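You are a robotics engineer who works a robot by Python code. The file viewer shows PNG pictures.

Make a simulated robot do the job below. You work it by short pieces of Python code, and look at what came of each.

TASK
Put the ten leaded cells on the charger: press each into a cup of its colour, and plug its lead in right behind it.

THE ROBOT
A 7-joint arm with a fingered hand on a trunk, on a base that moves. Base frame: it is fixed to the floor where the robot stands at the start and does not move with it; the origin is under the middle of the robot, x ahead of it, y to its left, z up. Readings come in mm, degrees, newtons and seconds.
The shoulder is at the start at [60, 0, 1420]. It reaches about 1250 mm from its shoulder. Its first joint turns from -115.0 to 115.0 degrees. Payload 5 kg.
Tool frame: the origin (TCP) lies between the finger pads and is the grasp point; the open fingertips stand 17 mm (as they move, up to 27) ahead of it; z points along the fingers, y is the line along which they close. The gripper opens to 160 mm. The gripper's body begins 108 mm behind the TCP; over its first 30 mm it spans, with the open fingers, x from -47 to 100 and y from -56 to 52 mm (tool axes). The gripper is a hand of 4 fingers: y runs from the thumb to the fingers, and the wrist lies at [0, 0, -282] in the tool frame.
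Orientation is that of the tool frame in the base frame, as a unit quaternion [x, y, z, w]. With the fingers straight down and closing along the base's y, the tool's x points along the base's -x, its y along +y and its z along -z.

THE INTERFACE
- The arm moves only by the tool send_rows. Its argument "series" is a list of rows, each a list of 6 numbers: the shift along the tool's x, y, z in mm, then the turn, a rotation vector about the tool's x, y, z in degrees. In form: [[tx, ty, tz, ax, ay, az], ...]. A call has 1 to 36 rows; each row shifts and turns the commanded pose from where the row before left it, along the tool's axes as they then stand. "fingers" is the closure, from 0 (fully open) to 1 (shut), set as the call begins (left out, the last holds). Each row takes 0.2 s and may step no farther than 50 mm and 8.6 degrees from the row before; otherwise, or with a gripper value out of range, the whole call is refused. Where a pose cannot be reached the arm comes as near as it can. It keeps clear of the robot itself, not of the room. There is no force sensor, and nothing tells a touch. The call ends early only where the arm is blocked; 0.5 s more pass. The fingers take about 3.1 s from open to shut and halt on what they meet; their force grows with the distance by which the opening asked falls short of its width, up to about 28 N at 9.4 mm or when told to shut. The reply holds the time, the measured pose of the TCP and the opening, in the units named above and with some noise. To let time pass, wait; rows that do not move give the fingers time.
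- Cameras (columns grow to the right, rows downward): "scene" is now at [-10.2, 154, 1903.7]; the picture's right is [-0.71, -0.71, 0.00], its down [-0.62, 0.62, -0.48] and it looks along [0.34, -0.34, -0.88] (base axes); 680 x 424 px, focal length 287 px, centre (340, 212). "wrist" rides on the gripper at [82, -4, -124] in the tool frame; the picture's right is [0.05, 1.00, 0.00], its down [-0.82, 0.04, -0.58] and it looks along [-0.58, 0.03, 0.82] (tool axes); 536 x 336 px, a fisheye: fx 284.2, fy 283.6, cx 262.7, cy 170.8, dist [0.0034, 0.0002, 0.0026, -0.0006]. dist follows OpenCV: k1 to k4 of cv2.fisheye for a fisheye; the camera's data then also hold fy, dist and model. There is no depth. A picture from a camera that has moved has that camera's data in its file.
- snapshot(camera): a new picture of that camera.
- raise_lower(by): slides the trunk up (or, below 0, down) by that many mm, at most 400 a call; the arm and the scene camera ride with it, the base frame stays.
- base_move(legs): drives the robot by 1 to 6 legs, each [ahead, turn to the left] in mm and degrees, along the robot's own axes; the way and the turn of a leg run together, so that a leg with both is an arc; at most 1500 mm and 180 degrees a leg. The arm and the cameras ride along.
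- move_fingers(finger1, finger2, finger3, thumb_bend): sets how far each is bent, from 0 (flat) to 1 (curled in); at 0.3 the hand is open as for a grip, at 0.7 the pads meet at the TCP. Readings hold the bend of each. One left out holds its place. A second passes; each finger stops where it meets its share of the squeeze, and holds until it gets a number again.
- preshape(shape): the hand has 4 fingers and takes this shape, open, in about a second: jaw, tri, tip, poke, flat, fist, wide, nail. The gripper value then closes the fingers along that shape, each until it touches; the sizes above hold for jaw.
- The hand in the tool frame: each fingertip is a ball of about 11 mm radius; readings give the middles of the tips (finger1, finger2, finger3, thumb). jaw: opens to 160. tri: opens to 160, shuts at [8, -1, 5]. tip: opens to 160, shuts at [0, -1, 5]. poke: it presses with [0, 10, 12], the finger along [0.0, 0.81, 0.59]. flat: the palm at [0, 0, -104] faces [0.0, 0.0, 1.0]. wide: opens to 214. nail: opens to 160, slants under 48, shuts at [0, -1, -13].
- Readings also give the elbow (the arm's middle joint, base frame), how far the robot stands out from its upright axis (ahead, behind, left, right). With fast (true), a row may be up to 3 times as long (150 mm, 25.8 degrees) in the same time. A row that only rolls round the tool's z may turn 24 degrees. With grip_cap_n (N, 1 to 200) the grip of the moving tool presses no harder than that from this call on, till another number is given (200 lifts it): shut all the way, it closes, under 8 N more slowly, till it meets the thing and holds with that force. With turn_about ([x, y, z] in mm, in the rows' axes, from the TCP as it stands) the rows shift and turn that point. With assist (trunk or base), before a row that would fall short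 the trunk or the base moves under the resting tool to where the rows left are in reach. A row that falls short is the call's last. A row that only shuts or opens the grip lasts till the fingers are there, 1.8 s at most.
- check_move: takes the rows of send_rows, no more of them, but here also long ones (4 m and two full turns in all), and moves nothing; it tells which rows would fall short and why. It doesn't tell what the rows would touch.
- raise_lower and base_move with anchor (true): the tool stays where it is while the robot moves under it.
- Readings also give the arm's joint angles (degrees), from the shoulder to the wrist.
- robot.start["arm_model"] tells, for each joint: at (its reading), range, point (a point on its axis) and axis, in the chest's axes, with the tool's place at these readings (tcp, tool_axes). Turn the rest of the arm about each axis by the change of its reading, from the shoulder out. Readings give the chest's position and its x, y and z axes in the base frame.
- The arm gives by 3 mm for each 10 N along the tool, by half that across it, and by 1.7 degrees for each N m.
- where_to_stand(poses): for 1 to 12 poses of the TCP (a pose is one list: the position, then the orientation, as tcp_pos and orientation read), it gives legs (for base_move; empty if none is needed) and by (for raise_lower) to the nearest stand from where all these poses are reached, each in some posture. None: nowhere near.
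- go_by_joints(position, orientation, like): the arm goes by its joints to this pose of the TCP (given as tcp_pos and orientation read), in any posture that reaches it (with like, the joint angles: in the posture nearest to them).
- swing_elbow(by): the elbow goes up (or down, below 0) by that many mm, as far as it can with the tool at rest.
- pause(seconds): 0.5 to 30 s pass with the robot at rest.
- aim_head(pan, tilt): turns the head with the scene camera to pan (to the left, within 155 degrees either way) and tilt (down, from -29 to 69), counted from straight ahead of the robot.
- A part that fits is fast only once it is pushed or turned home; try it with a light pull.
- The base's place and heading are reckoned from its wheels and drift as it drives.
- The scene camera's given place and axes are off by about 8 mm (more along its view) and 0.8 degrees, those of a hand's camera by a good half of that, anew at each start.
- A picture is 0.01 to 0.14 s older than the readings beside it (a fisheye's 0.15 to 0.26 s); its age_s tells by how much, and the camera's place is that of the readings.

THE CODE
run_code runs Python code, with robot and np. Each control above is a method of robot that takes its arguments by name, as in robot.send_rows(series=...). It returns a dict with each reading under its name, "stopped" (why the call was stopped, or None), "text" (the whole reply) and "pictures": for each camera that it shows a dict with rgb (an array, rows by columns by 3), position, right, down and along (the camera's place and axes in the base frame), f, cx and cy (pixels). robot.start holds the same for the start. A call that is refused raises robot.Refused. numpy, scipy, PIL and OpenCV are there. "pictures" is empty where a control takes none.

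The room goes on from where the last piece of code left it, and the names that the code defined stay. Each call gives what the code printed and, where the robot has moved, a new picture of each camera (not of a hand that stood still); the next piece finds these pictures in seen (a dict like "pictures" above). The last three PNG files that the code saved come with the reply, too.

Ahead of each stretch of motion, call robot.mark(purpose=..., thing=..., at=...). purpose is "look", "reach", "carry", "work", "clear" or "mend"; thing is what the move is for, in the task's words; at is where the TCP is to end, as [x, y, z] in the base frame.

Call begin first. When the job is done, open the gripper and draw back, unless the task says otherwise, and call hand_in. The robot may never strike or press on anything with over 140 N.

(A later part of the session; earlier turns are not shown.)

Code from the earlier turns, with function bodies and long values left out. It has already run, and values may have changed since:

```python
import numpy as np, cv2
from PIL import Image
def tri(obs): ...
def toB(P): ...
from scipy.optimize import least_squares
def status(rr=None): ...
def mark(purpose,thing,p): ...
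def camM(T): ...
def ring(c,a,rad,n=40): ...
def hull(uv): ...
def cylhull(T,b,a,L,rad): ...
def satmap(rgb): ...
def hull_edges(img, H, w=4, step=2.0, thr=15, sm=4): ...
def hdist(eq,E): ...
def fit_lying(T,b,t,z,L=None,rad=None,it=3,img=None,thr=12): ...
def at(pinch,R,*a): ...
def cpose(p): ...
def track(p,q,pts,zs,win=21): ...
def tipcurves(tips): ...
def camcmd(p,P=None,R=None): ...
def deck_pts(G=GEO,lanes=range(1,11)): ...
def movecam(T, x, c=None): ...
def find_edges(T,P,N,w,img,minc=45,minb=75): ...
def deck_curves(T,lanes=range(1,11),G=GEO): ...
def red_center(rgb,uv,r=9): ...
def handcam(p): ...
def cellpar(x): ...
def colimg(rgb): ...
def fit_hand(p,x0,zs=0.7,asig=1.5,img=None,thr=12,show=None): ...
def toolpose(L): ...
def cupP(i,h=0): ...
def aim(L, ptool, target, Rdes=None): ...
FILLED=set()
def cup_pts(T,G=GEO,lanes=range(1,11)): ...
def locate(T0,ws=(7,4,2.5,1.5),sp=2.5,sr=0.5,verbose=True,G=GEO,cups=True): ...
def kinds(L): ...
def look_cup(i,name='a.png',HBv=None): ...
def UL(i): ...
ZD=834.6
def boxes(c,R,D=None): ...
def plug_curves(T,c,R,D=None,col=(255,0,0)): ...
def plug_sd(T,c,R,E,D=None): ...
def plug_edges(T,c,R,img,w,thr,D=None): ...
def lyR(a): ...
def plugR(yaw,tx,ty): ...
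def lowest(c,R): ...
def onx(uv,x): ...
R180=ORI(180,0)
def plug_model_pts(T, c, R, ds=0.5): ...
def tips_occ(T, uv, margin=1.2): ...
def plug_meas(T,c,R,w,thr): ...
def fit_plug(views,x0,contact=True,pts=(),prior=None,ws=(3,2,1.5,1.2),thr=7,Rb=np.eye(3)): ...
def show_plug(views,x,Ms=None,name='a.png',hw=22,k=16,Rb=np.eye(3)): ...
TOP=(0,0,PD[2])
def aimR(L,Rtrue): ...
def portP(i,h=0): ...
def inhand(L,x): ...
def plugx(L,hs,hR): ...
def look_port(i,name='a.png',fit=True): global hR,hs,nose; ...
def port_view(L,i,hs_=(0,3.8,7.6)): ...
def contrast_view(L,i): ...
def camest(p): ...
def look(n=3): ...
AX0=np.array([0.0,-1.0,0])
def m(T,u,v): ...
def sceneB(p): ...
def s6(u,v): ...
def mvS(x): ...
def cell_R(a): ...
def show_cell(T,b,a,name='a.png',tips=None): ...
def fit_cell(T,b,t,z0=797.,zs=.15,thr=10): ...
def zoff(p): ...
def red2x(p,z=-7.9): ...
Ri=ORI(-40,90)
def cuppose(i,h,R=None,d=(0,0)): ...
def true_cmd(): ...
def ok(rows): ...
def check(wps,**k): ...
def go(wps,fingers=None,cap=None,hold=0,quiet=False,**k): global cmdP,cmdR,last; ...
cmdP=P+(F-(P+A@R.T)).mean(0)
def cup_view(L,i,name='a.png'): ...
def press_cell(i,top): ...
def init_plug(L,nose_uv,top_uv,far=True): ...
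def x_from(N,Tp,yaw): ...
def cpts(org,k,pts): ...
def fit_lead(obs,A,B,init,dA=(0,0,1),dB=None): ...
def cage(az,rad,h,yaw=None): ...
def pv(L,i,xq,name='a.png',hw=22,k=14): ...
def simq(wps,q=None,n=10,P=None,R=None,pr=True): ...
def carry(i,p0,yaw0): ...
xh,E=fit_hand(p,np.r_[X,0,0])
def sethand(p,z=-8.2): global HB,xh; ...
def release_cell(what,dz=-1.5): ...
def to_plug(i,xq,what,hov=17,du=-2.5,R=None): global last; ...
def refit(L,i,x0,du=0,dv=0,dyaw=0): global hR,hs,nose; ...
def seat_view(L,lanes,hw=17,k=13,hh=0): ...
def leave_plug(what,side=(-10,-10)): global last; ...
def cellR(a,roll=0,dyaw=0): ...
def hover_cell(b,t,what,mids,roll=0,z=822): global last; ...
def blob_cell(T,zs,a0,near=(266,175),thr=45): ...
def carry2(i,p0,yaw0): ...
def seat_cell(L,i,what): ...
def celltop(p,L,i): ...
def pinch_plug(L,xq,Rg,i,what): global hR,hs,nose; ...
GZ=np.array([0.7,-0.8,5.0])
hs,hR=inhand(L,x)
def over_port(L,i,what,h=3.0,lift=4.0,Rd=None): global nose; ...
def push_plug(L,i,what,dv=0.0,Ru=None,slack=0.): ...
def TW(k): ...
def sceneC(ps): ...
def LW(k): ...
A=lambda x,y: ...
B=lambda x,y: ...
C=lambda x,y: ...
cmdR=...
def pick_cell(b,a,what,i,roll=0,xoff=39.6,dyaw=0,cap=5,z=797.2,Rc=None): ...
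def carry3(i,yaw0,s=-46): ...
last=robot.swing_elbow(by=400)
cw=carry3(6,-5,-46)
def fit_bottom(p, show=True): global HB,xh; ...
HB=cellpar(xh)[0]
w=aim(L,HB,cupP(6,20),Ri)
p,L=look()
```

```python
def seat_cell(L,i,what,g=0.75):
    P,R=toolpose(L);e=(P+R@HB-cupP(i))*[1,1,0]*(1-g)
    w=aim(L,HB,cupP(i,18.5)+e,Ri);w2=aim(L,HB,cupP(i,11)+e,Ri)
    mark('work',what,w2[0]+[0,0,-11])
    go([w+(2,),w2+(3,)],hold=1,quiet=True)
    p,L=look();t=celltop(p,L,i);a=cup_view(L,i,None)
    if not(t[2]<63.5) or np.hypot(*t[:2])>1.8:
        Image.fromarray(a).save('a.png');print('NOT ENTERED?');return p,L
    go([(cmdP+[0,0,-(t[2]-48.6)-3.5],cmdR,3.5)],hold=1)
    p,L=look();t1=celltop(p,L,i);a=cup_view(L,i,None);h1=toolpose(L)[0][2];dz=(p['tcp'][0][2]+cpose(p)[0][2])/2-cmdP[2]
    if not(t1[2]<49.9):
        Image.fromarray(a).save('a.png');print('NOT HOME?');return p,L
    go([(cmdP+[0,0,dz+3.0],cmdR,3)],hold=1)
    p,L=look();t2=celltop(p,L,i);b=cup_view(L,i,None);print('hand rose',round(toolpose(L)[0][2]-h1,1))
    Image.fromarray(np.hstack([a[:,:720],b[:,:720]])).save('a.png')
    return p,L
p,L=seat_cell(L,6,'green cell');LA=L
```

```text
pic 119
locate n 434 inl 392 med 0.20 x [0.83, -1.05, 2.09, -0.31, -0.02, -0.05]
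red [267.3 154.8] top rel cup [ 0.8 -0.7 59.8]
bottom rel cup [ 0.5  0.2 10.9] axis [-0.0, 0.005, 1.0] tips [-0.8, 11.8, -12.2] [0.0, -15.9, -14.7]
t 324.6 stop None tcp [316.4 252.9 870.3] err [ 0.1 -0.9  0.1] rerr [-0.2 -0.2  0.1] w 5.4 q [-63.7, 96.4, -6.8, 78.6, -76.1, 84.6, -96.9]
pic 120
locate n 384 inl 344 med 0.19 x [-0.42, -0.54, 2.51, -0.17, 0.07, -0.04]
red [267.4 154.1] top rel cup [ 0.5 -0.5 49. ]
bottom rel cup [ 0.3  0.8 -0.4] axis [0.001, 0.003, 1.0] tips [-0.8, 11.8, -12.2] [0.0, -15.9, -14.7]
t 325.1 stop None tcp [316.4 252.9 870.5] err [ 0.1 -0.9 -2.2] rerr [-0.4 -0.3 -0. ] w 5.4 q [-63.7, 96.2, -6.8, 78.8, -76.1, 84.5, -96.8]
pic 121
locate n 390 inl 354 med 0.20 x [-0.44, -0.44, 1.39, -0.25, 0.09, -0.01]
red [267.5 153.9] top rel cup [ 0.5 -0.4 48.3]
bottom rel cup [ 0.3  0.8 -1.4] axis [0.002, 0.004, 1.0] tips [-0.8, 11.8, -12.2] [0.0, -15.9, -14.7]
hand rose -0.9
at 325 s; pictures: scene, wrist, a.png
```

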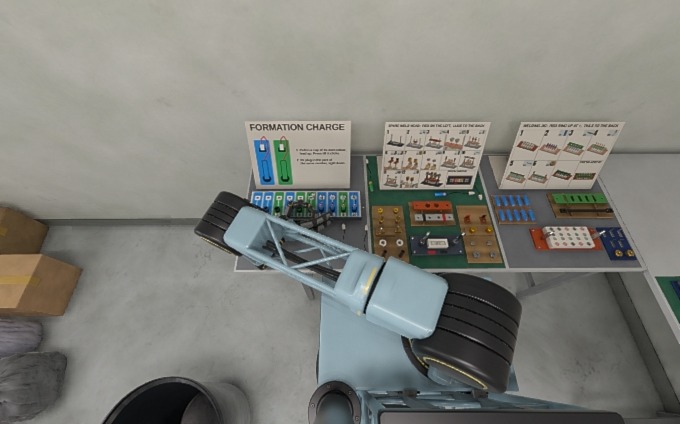

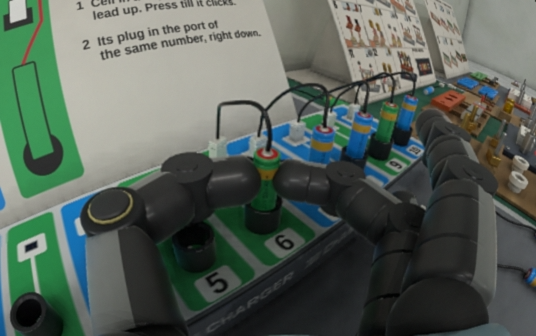

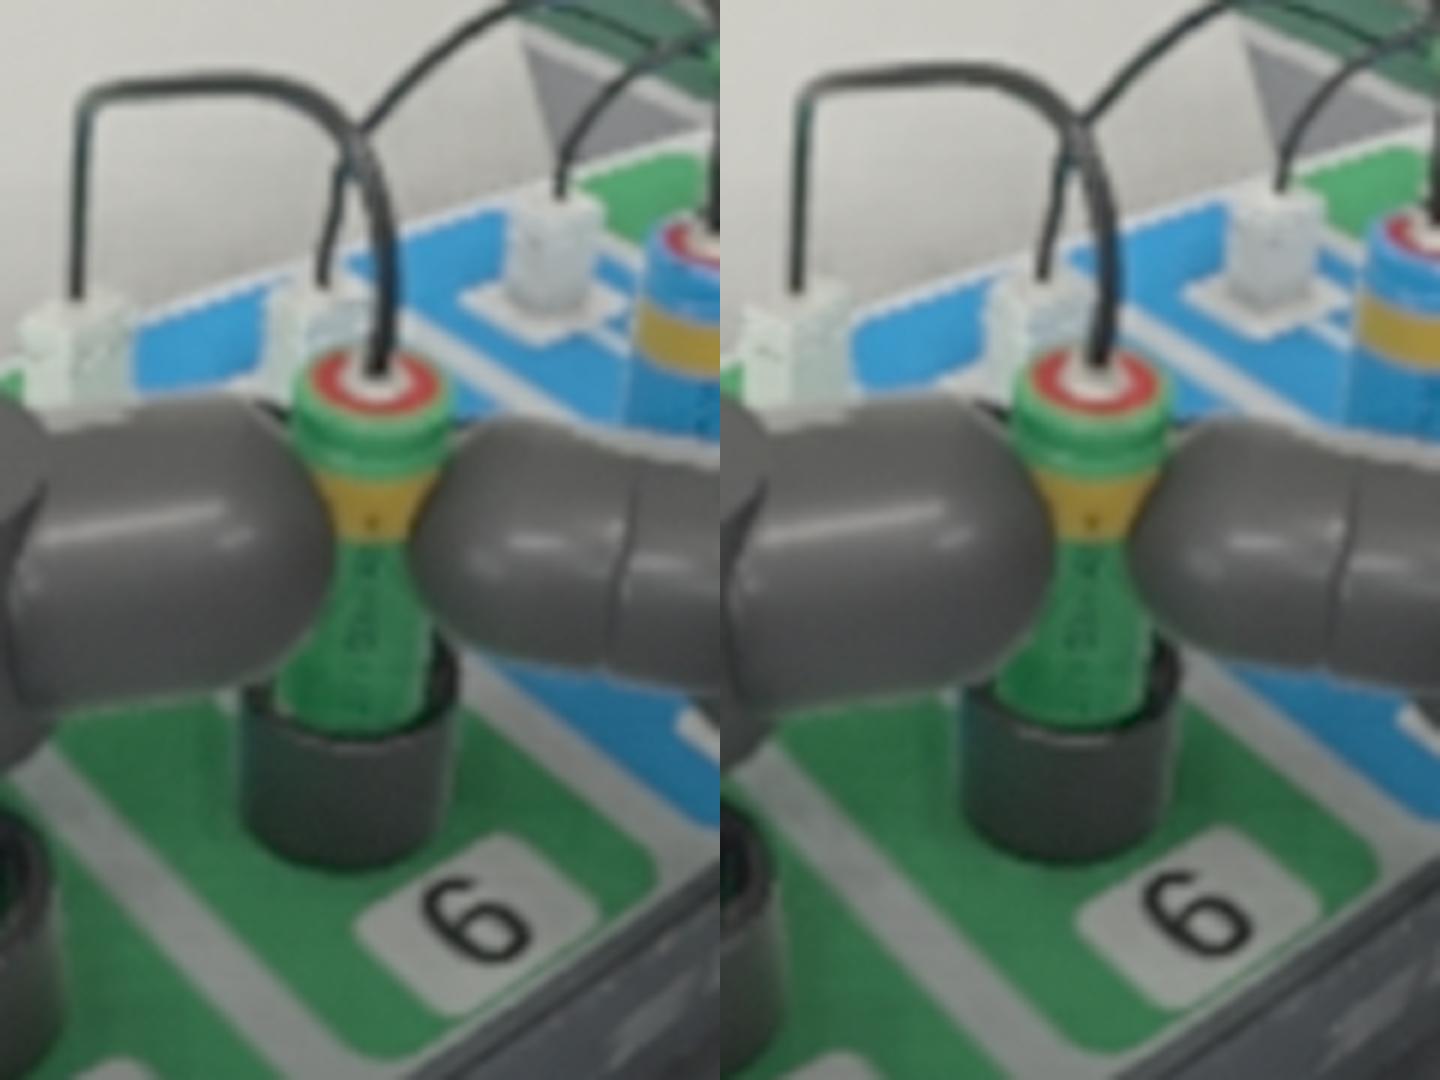

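```python
h1=toolpose(L)[0][2]
go([(cmdP+[0,0,2.5],cmdR,2.5)],hold=1)
p,L=look();t=celltop(p,L,6);print('rose',toolpose(L)[0][2]-h1);LA=L
if t[2]<49.8:
    FILLED.add(6);p,L=release_cell('green cell',-2.5);LB=L
```

```text
t 325.6 stop None tcp [316.3 252.8 871.3] err [-0.  -1.  -3.9] rerr [-0.5 -0.4  0.1] w 5.4 q [-63.7, 96.2, -6.8, 78.9, -76.0, 84.5, -96.9]
pic 122
locate n 388 inl 350 med 0.20 x [-0.11, -1.16, 1.64, -0.31, 0.05, -0.02]
red [267.4 154.7] top rel cup [ 0.6 -0.6 48.2]
rose 0.5145263948559204
t 328.8 stop None tcp [291.6 223.9 933.5] err [-0.3 -0.8 -3.2] rerr [-0.  -0.1  0.3] w 32.0 q [-56.5, 76.7, 2.3, 92.6, -70.8, 71.3, -100.2]
pic 123
locate n 638 inl 609 med 0.19 x [-0.77, -0.26, 1.26, -0.2, 0.24, 0.18]
crop origin 174 91 k 10
at 329 s; pictures: scene, wrist, a.png
```

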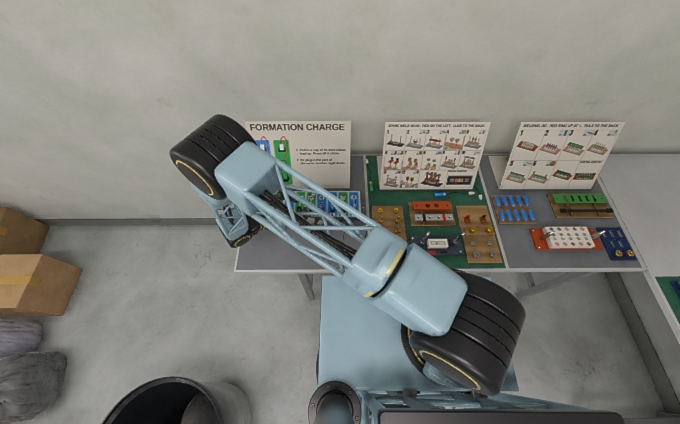

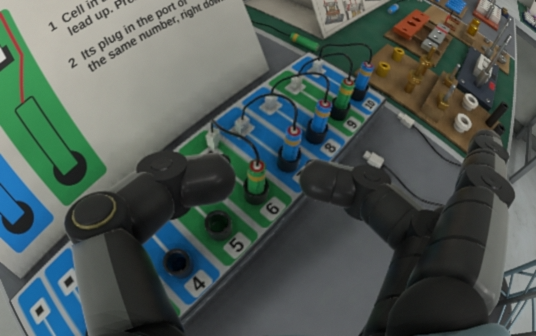

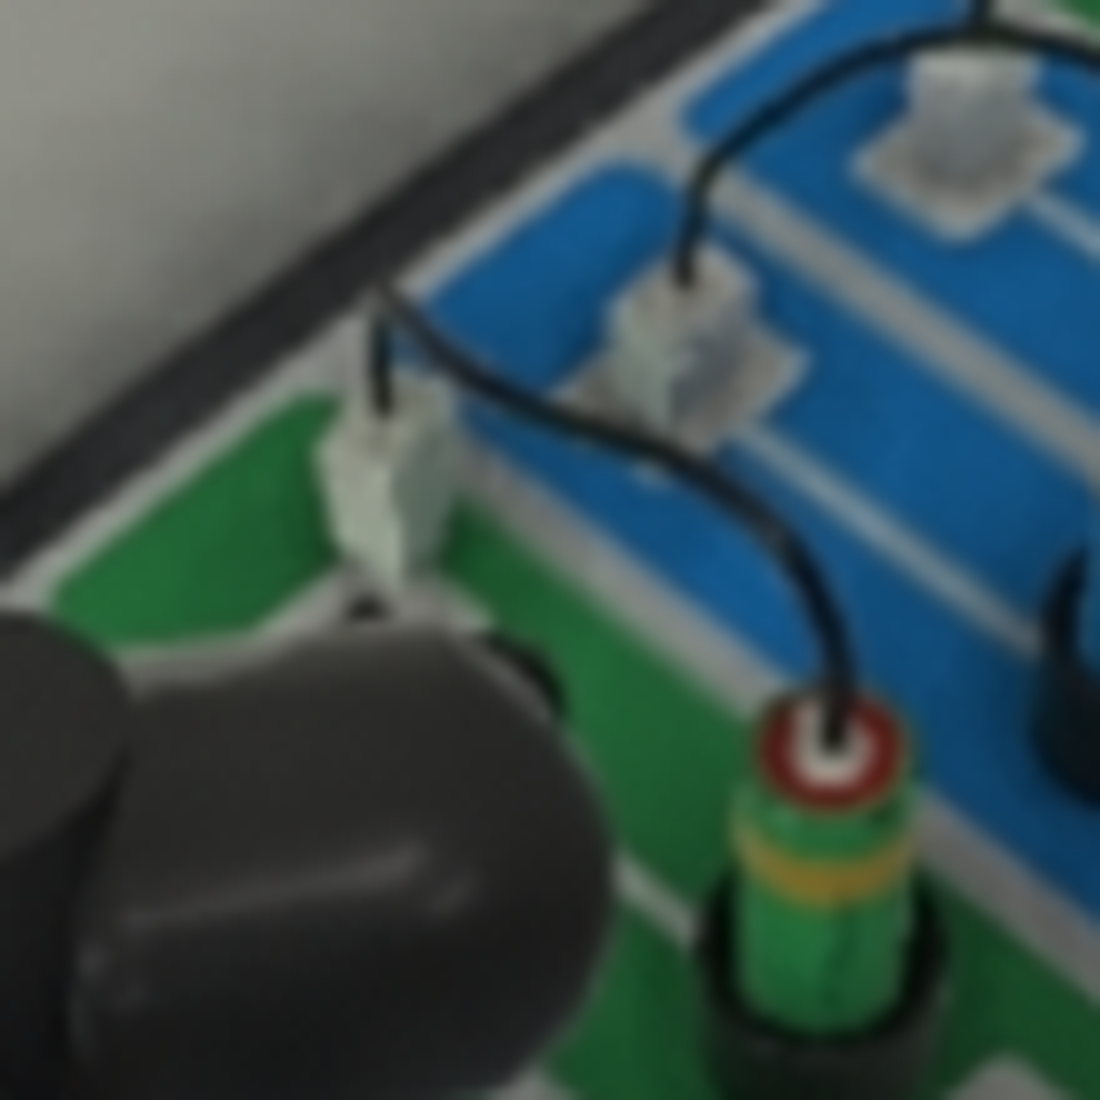

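```python
def fit2(i,tA,tB,nB,org,yaws=(-20,0,20,40)):
    tA=cpts((205,90),6,[tA])[0] if tA is not None else None;tB=cpts(org,10,[tB])[0];nB=cpts(org,10,[nB])[0]
    N,sol=init_plug(LB,nB,tB)
    if tA is not None:
        X,e=tri([(LA,*tA),(LB,*tB)]);print('top',X-portP(i),e);views=[LA,LB];pts=[(LA,tA,TOP),(LB,tB,TOP)]
    else: X=sol[0];views=[LB];pts=[(LB,tB,TOP)]
    res=[]
    for yaw in yaws:
        x0=x_from(N,X,yaw);x,Ms=fit_plug(views,x0,True,pts=pts,prior=(x0,np.array([2,2,2,25,8,8])));res.append((sum(len(M[0]) for M in Ms),x,Ms))
    _,x,Ms=max(res,key=lambda r_:r_[0]);show_plug(views,x,Ms,'a.png',k=12);print(x-np.r_[portP(i),0,0,0]);return x
xq=fit2(6,(76,297),(383,412),(400,575),(174,91))
```

```text
nose [8.1 2.1 1.5] tops [array([10. ,  3.3, 25. ]), array([22.3, 20.7, -1.6])]
top [11.   4.2 23.4] [0.3, 0.3]
plug [319.9, 311.5, 842.5, -8.7, -1.7, 3.0] n [98, 121] med 0.22
plug [320.2, 311.9, 842.3, 17.2, -0.5, 2.5] n [128, 161] med 0.25
plug [320.2, 311.8, 842.3, 17.3, -0.8, 2.4] n [130, 160] med 0.24
plug [320.1, 311.6, 842.4, 17.5, -1.3, 3.1] n [127, 158] med 0.25
[10.2  3.2  7.7 17.3 -0.8  2.4]
at 329 s; pictures: a.png
```

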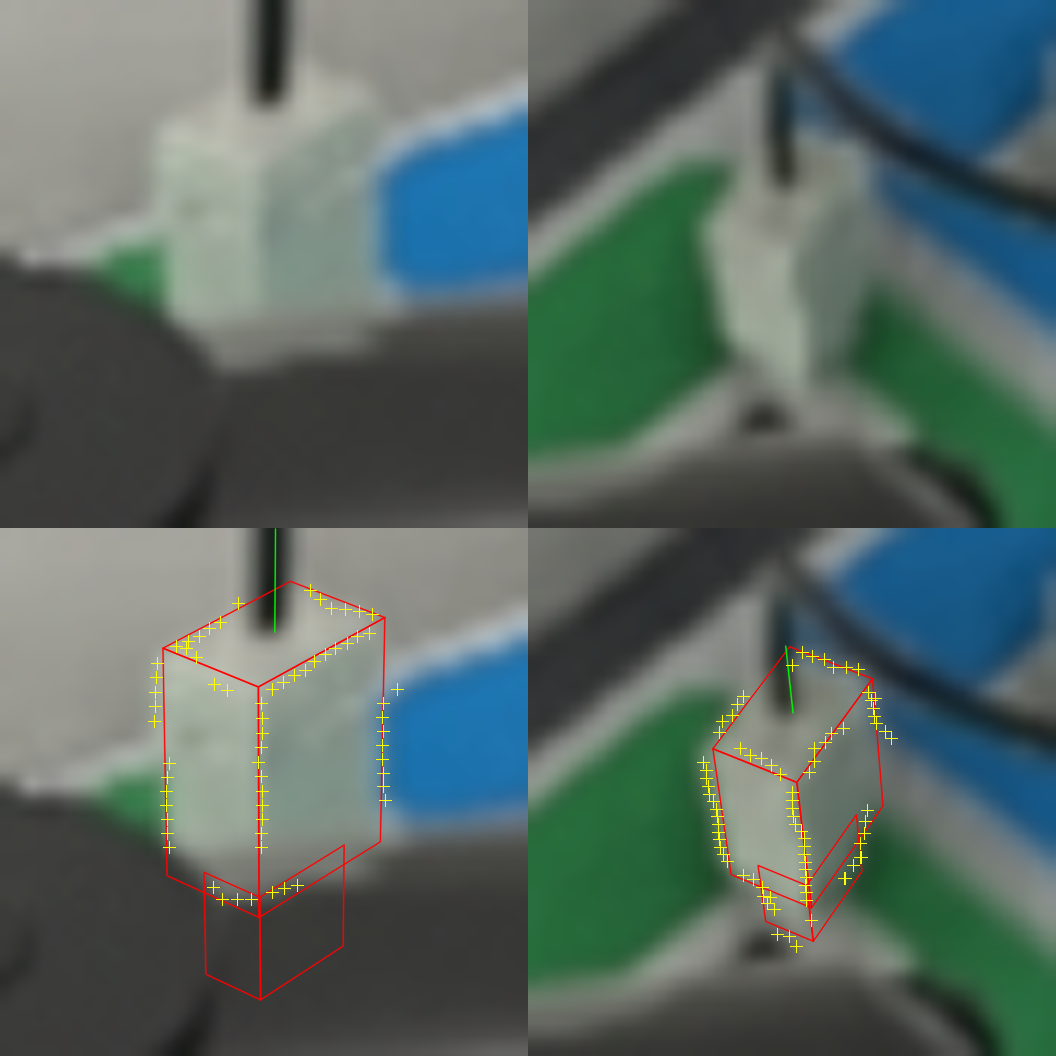

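```python
p,L,Rg=to_plug(6,xq,'plug of the green cell in cup 6',hov=4,du=-1.5,R=plugR(17,-0.8,2.4)@R180);LC=L
x,Ms=fit_plug([L],xq,True,prior=(xq,np.array([1.5,1.5,1,4,4,4])));show_plug([L],x,Ms,'b.png',k=12);print(x-np.r_[portP(6),0,0,0])
```

```text
22 every row is in reach
t 334.7 stop None tcp [321.3 310.8 877.4] err [-0.3 -3.4 -3. ] rerr [-0.1 -0.2  0. ] w 19.4 q [-18.0, 67.1, 11.5, 95.2, -24.5, 19.9, -62.4]
pic 124
locate n 755 inl 671 med 0.20 x [-2.92, -0.32, -1.21, -0.33, 0.07, -0.18]
[ 9.4  2.8 41.4] [[29.4, 123.1, -13.1], [0.1, 19.8, 6.4], [-30.1, 125.2, -14.9], [0.2, -22.3, 3.2]]
plug [320.6, 312.3, 842.3, 19.6, -2.2, 0.3] n [113] med 0.22
[10.6  3.7  7.7 19.6 -2.2  0.3]
at 335 s; pictures: scene, wrist, a.png, b.png
```

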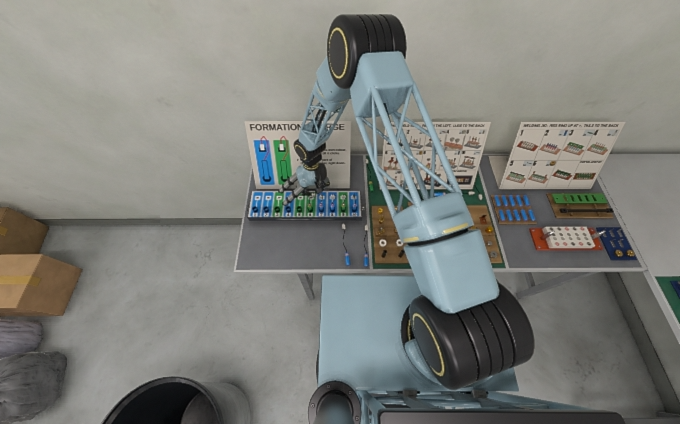

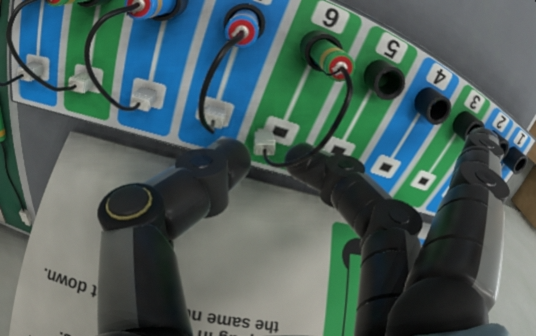

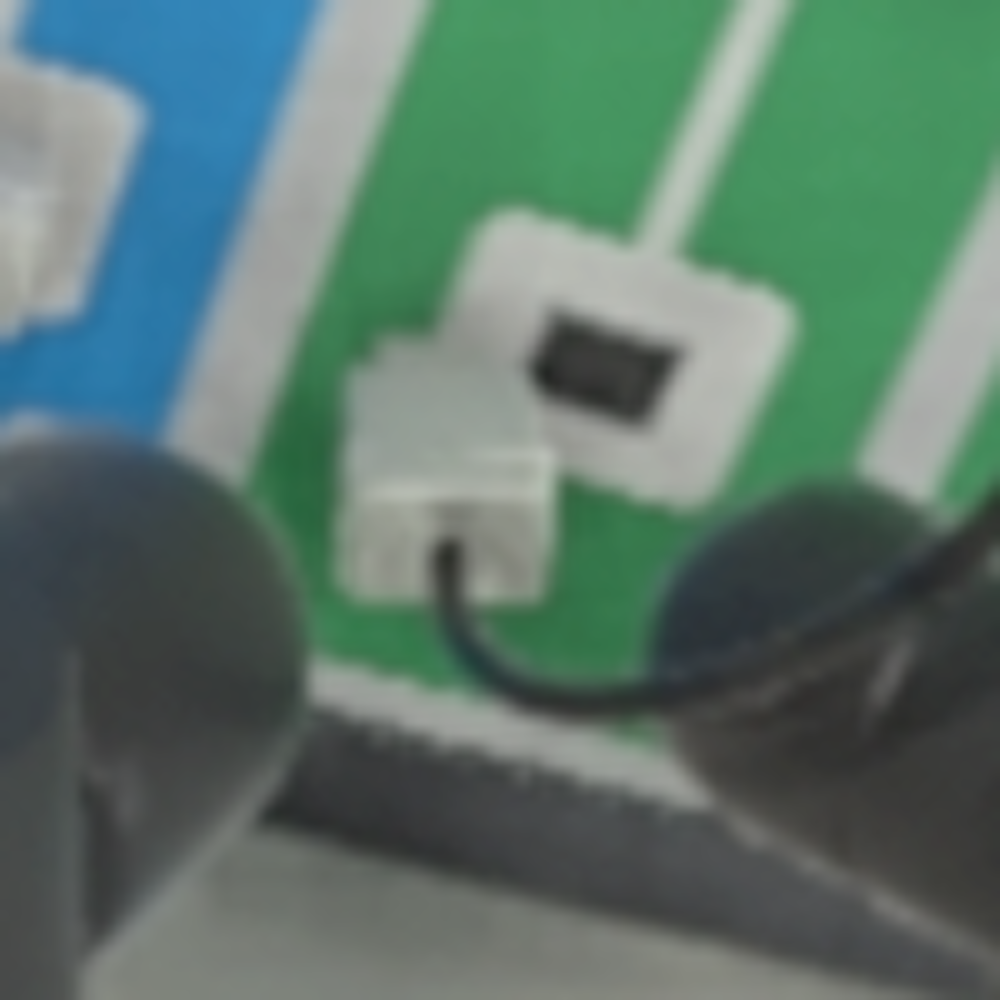

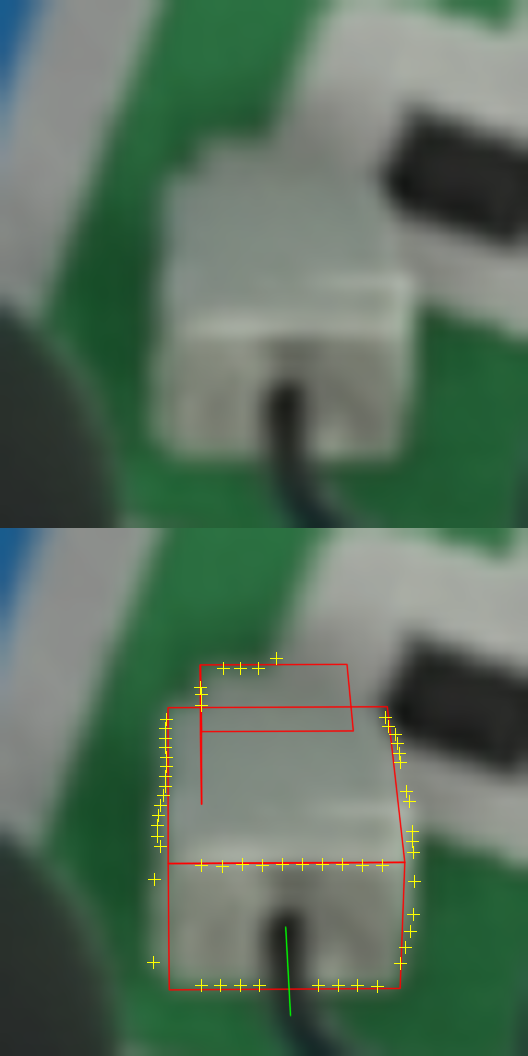

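```python
def body_grasp(L,xq,Rg,i,what,gh=14.0):
    global hs,hR
    Rp=plugR(*xq[3:]);Gp=xq[:3]+Rp[:,2]*gh
    w=aim(L,GZ,Gp,aimR(L,Rg));z=-Rg[:,2]
    mark('reach',what,w[0])
    go([(w[0]+z*6,w[1],5),w+(3,)],hold=1,quiet=True)
    go([],fingers=1.0,cap=6,hold=6)
    p,L=look(5);P,R=toolpose(L);print(p['tips'],P-portP(i))
    ym=(p['tips'][1][1]+p['tips'][3][1])/2+0.4;g=R.T@(Gp-P);g[1]=ym
    N=xq[:3]-Rp[:,2]*7.6;x0=x_from(N,P+R@g,np.degrees(np.arctan2(-R[1,1],-R[0,1])))
    x,Ms=fit_plug([L],x0,True,prior=(x0,np.array([1,1,.7,3,3,3])),ws=(2,1.5,1.2));show_plug([L],x,Ms,'b.png',k=10)
    hs,hR=inhand(L,x);print(hs,np.round(hR,2).tolist());return p,L
Rg=plugR(19,-1.5,1)@R180
p,L=body_grasp(LC,x,Rg,6,'plug of the green cell in cup 6')
p,L,x0=over_port(L,6,'plug of the green cell in cup 6',h=3.0,lift=5)
```

```text
t 338.1 stop None tcp [321.3 315.1 863. ] err [-0.6 -1.1 -2.7] rerr [ 0.2 -0.3 -0.1] w 8.0 q [-19.3, 68.7, 10.6, 93.4, -25.4, 20.9, -62.8]
pic 125
locate n 637 inl 558 med 0.21 x [-2.09, -2.57, -1.12, -0.06, -0.12, -0.39]
[[29.2, 97.3, 3.1], [-0.2, 13.9, 6.2], [-30.2, 96.7, 3.0], [0.3, -17.1, 4.2]] [ 9.9  4.1 27.7]
plug [320.9, 312.8, 842.3, 19.2, -1.6, 0.9] n [48] med 0.08
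[-0.  -1.4 19.9] [[-0.01, -1.0, -0.01], [-1.0, 0.01, -0.0], [0.0, 0.01, -1.0]]
t 339.8 stop None tcp [310.7 310.4 866.6] err [ 0.1 -1.5 -2. ] rerr [-0.  -0.1  0.3] w 8.0 q [-24.5, 67.7, 5.8, 94.1, -17.6, 19.0, -48.0]
pic 126
locate n 886 inl 806 med 0.20 x [-2.42, -1.71, -0.58, 0.01, 0.09, 0.12]
pred [ 0.6  0.1 11.2  0.5  0.1  0.2] tool h 31.129020732692425
nose rel port [0.6 0.1 3.6]
at 340 s; pictures: scene, wrist, b.png, a.png
```

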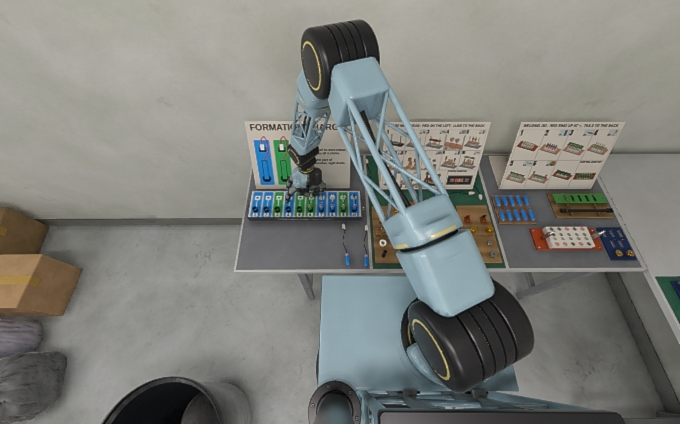

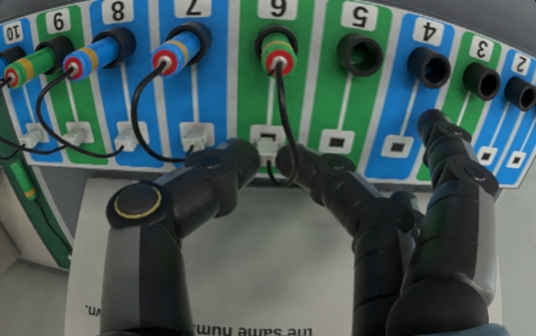

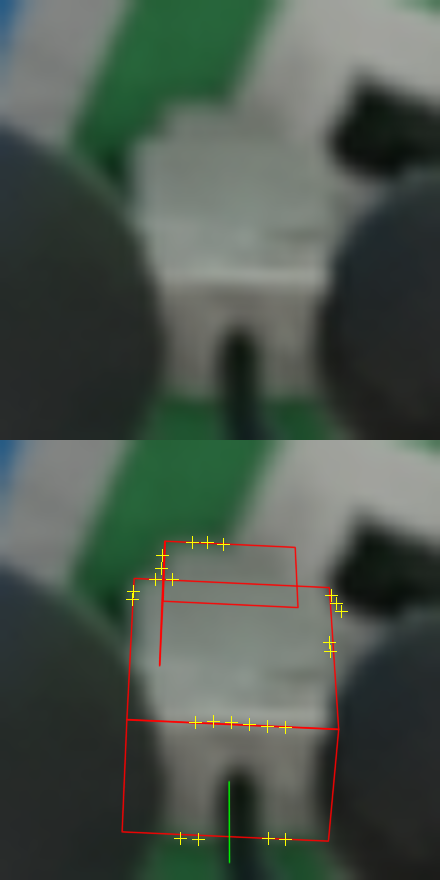

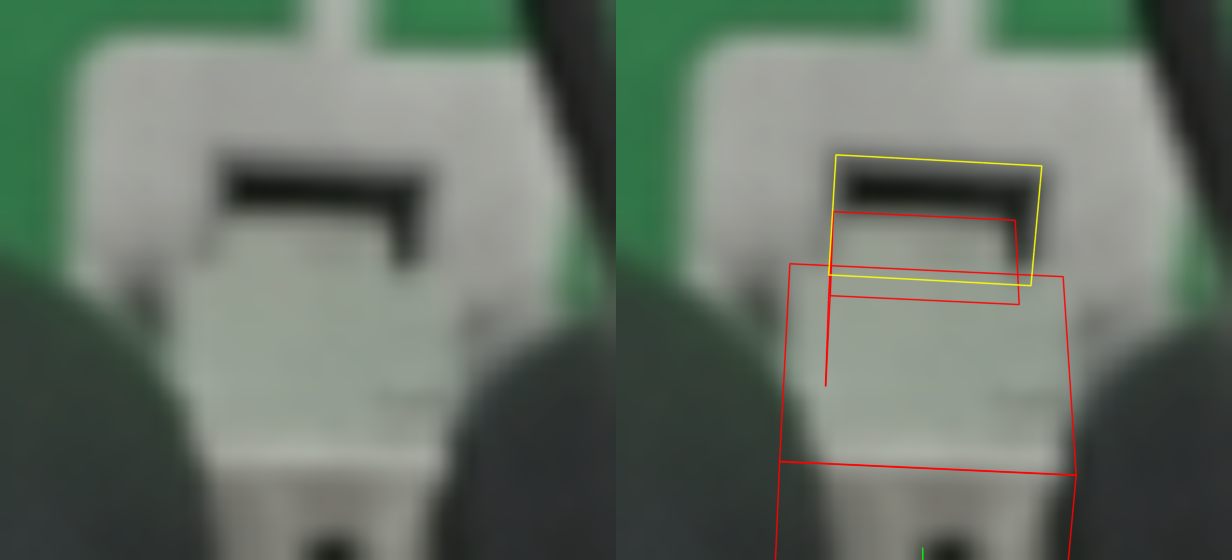

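```python
def enter_port(L,i,what,du,dv,hend=21.5):
    h=toolpose(L)[0][2]-ZD;pe=cmdP+[du,dv,-(h-hend)-1.5]
    mark('work',what,pe)
    go([(cmdP+[du,dv,-2.0],cmdR,2),(pe,cmdR,2.2)],hold=1)
    p,L=look(4);print(toolpose(L)[0]-portP(i));Image.fromarray(port_view(L,i)).save('a.png');return p,L
p,L=enter_port(L,6,'plug of the green cell in cup 6',-0.7,0)
```

```text
t 341.3 stop None tcp [311.2 310.2 857.8] err [ 1.2 -1.8  0.4] rerr [-0.1 -0.   0.4] w 8.3 q [-24.6, 68.7, 5.8, 93.3, -17.7, 18.7, -47.9]
pic 127
locate n 842 inl 740 med 0.20 x [-3.63, -1.15, -0.01, -0.13, 0.11, 0.12]
[-1.8  0.3 23.4]
at 341 s; pictures: scene, wrist, a.png
```

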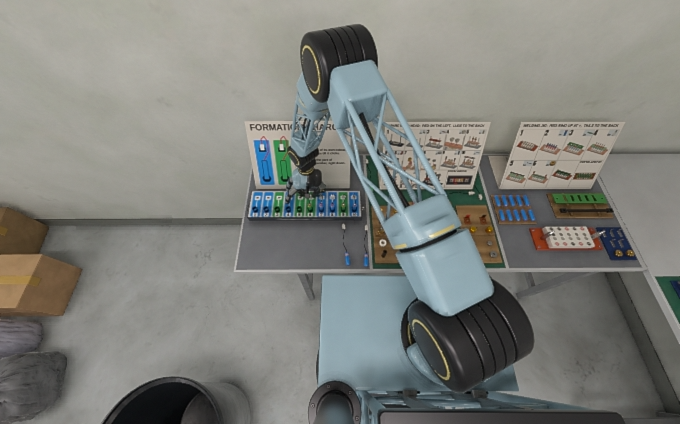

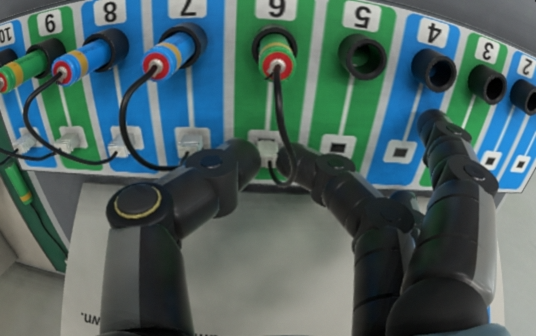

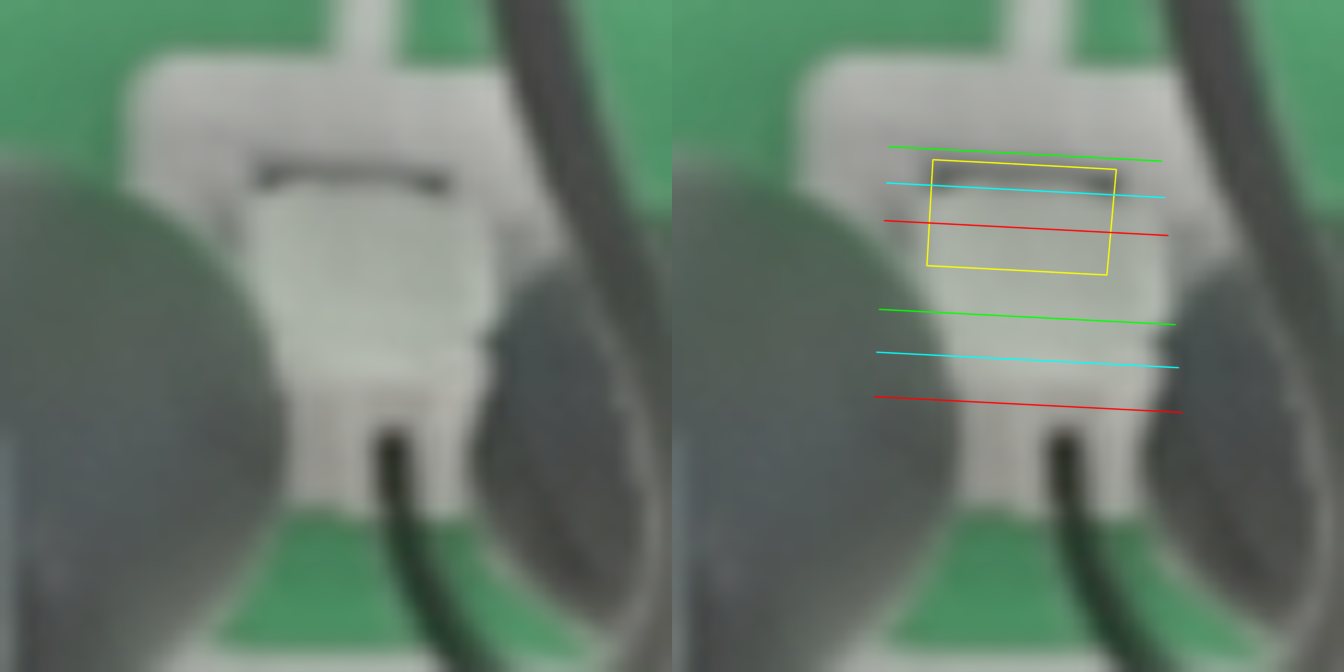

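```python
def top_push(L,i,what):
    Ru=aimR(L,R180)
    w=aim(L,AX0,portP(i,40.0)+[0,-0.3,0],Ru)
    mark('work',what,w[0]+[0,0,-9])
    go([],fingers=0.885,cap=200,hold=2,quiet=True)
    go([(cmdP+[0,0,9],cmdR,6),w+(6,)],quiet=True)
    go([],fingers=1.0,cap=3,hold=5,quiet=True)
    p,L=look(3);print(toolpose(L)[0]-portP(i),p['tips']);Image.fromarray(port_view(L,i)).save('c.png');return p,L
p,L=top_push(L,6,'plug of the green cell in cup 6')
```

```text
pic 128
locate n 906 inl 821 med 0.20 x [-3.05, -1.71, -0.42, 0.14, 0.14, -0.28]
[-1.5 -0.3 35.8] [[29.4, 111.2, -4.2], [0.5, 9.3, 7.7], [-30.5, 110.6, -5.4], [-1.1, -12.8, 5.4]]
at 346 s; pictures: scene, wrist, c.png
```

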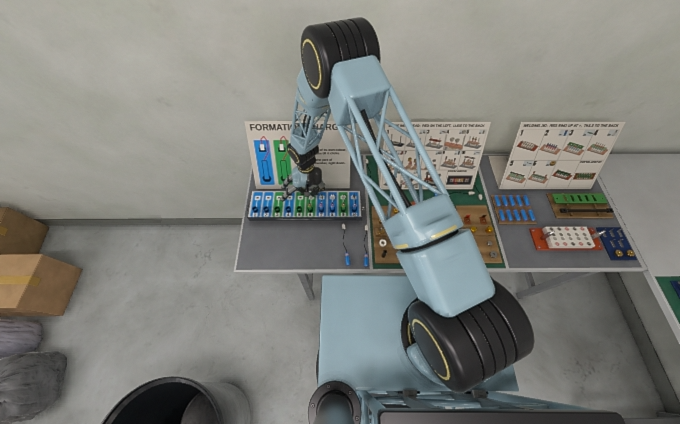

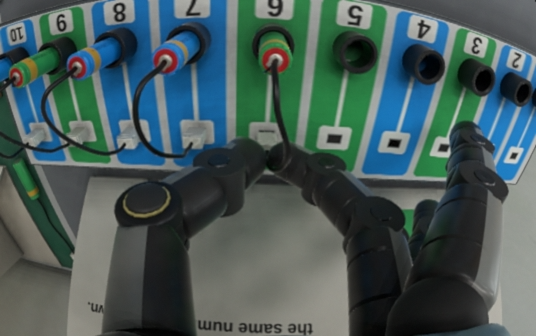

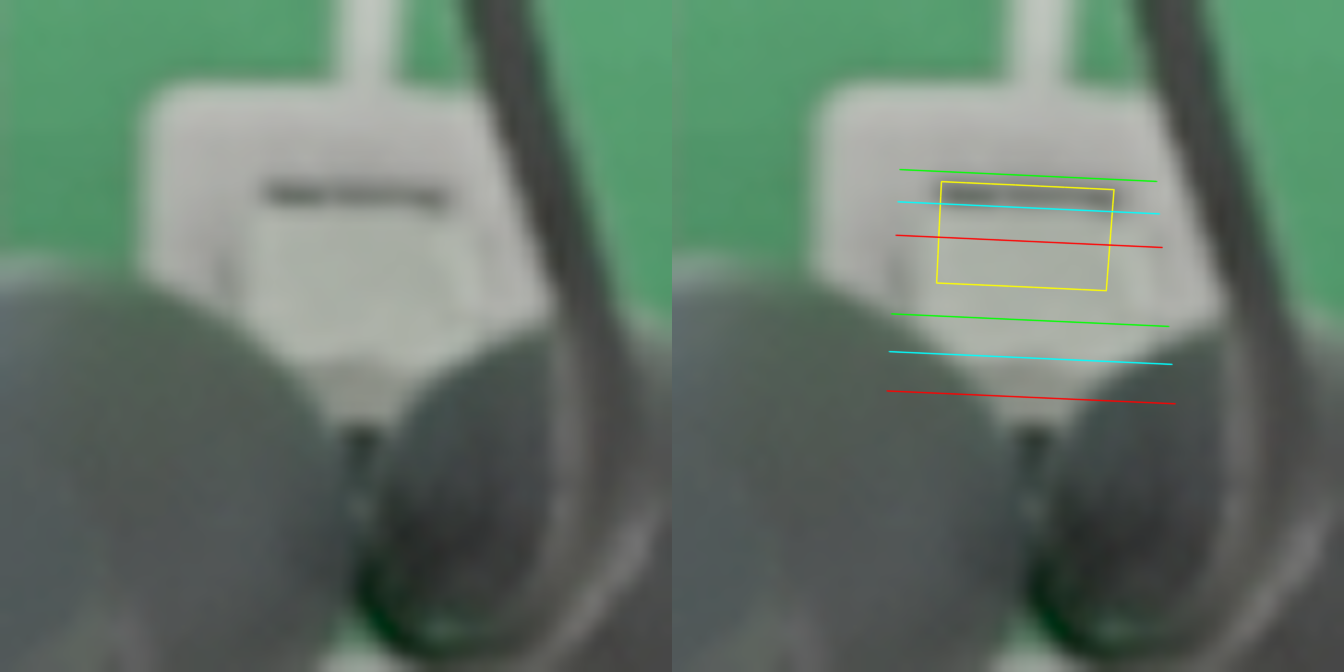

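```python
def push_plug(L,i,what,dv=0.0,Ru=None,slack=0.,hp=24.0):
    Ru=cmdR if Ru is None else Ru
    h0=toolpose(L)[0][2]-ZD
    w1=aim(L,AX0,portP(i,min(35.5,h0-2))+[0,dv,0],Ru);w2=aim(L,AX0,portP(i,hp)+[0.5,dv,0],Ru)
    mark('work',what,w2[0]+[0,0,6])
    go([w1+(2,),w2+(3,)],hold=2)
    p,L=look();h1=toolpose(L)[0]-portP(i);print('pushed',h1,p['tips'][1],p['tips'][3]);a=port_view(L,i)
    dz=(p['tcp'][0][2]+cpose(p)[0][2])/2-cmdP[2]
    if h1[2]>32.8:
        Image.fromarray(a).save('a.png');print('NOT HOME');return p,L
    go([(cmdP+[0,0,dz+8.5+slack],cmdR,4)],hold=2)
    p,L=look();print('pulled',toolpose(L)[0]-portP(i))
    Image.fromarray(np.vstack([a[60:460],port_view(L,i)[60:460]])).save('a.png');Image.fromarray(contrast_view(L,i)).save('b.png')
    return p,L
p,L=push_plug(L,6,'plug of the green cell in cup 6',0.0,hp=23)
```

```text
t 347.7 stop None tcp [309.8 310.5 865.1] err [-2.  -1.1  3.9] rerr [ 0.5  0.2 -0. ] w 0.0 q [-24.3, 67.9, 5.9, 94.0, -17.6, 18.6, -47.7]
pic 129
locate n 878 inl 783 med 0.20 x [-2.35, -1.28, -0.71, 0.28, 0.4, -0.23]
pushed [-1.6  0.3 30.1] [0.5, 9.3, 7.7] [-1.1, -12.8, 5.4]
t 349.0 stop None tcp [310.2 309.  869.4] err [-1.6 -2.6 -4.5] rerr [ 0.2 -0.1 -0. ] w 0.0 q [-24.4, 67.3, 5.9, 94.5, -17.6, 19.0, -47.6]
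pic 130
locate n 885 inl 804 med 0.21 x [-1.72, -1.18, -0.78, 0.1, 0.17, -0.27]
pulled [-0.2 -0.5 34.2]
at 349 s; pictures: scene, wrist, a.png, b.png
```

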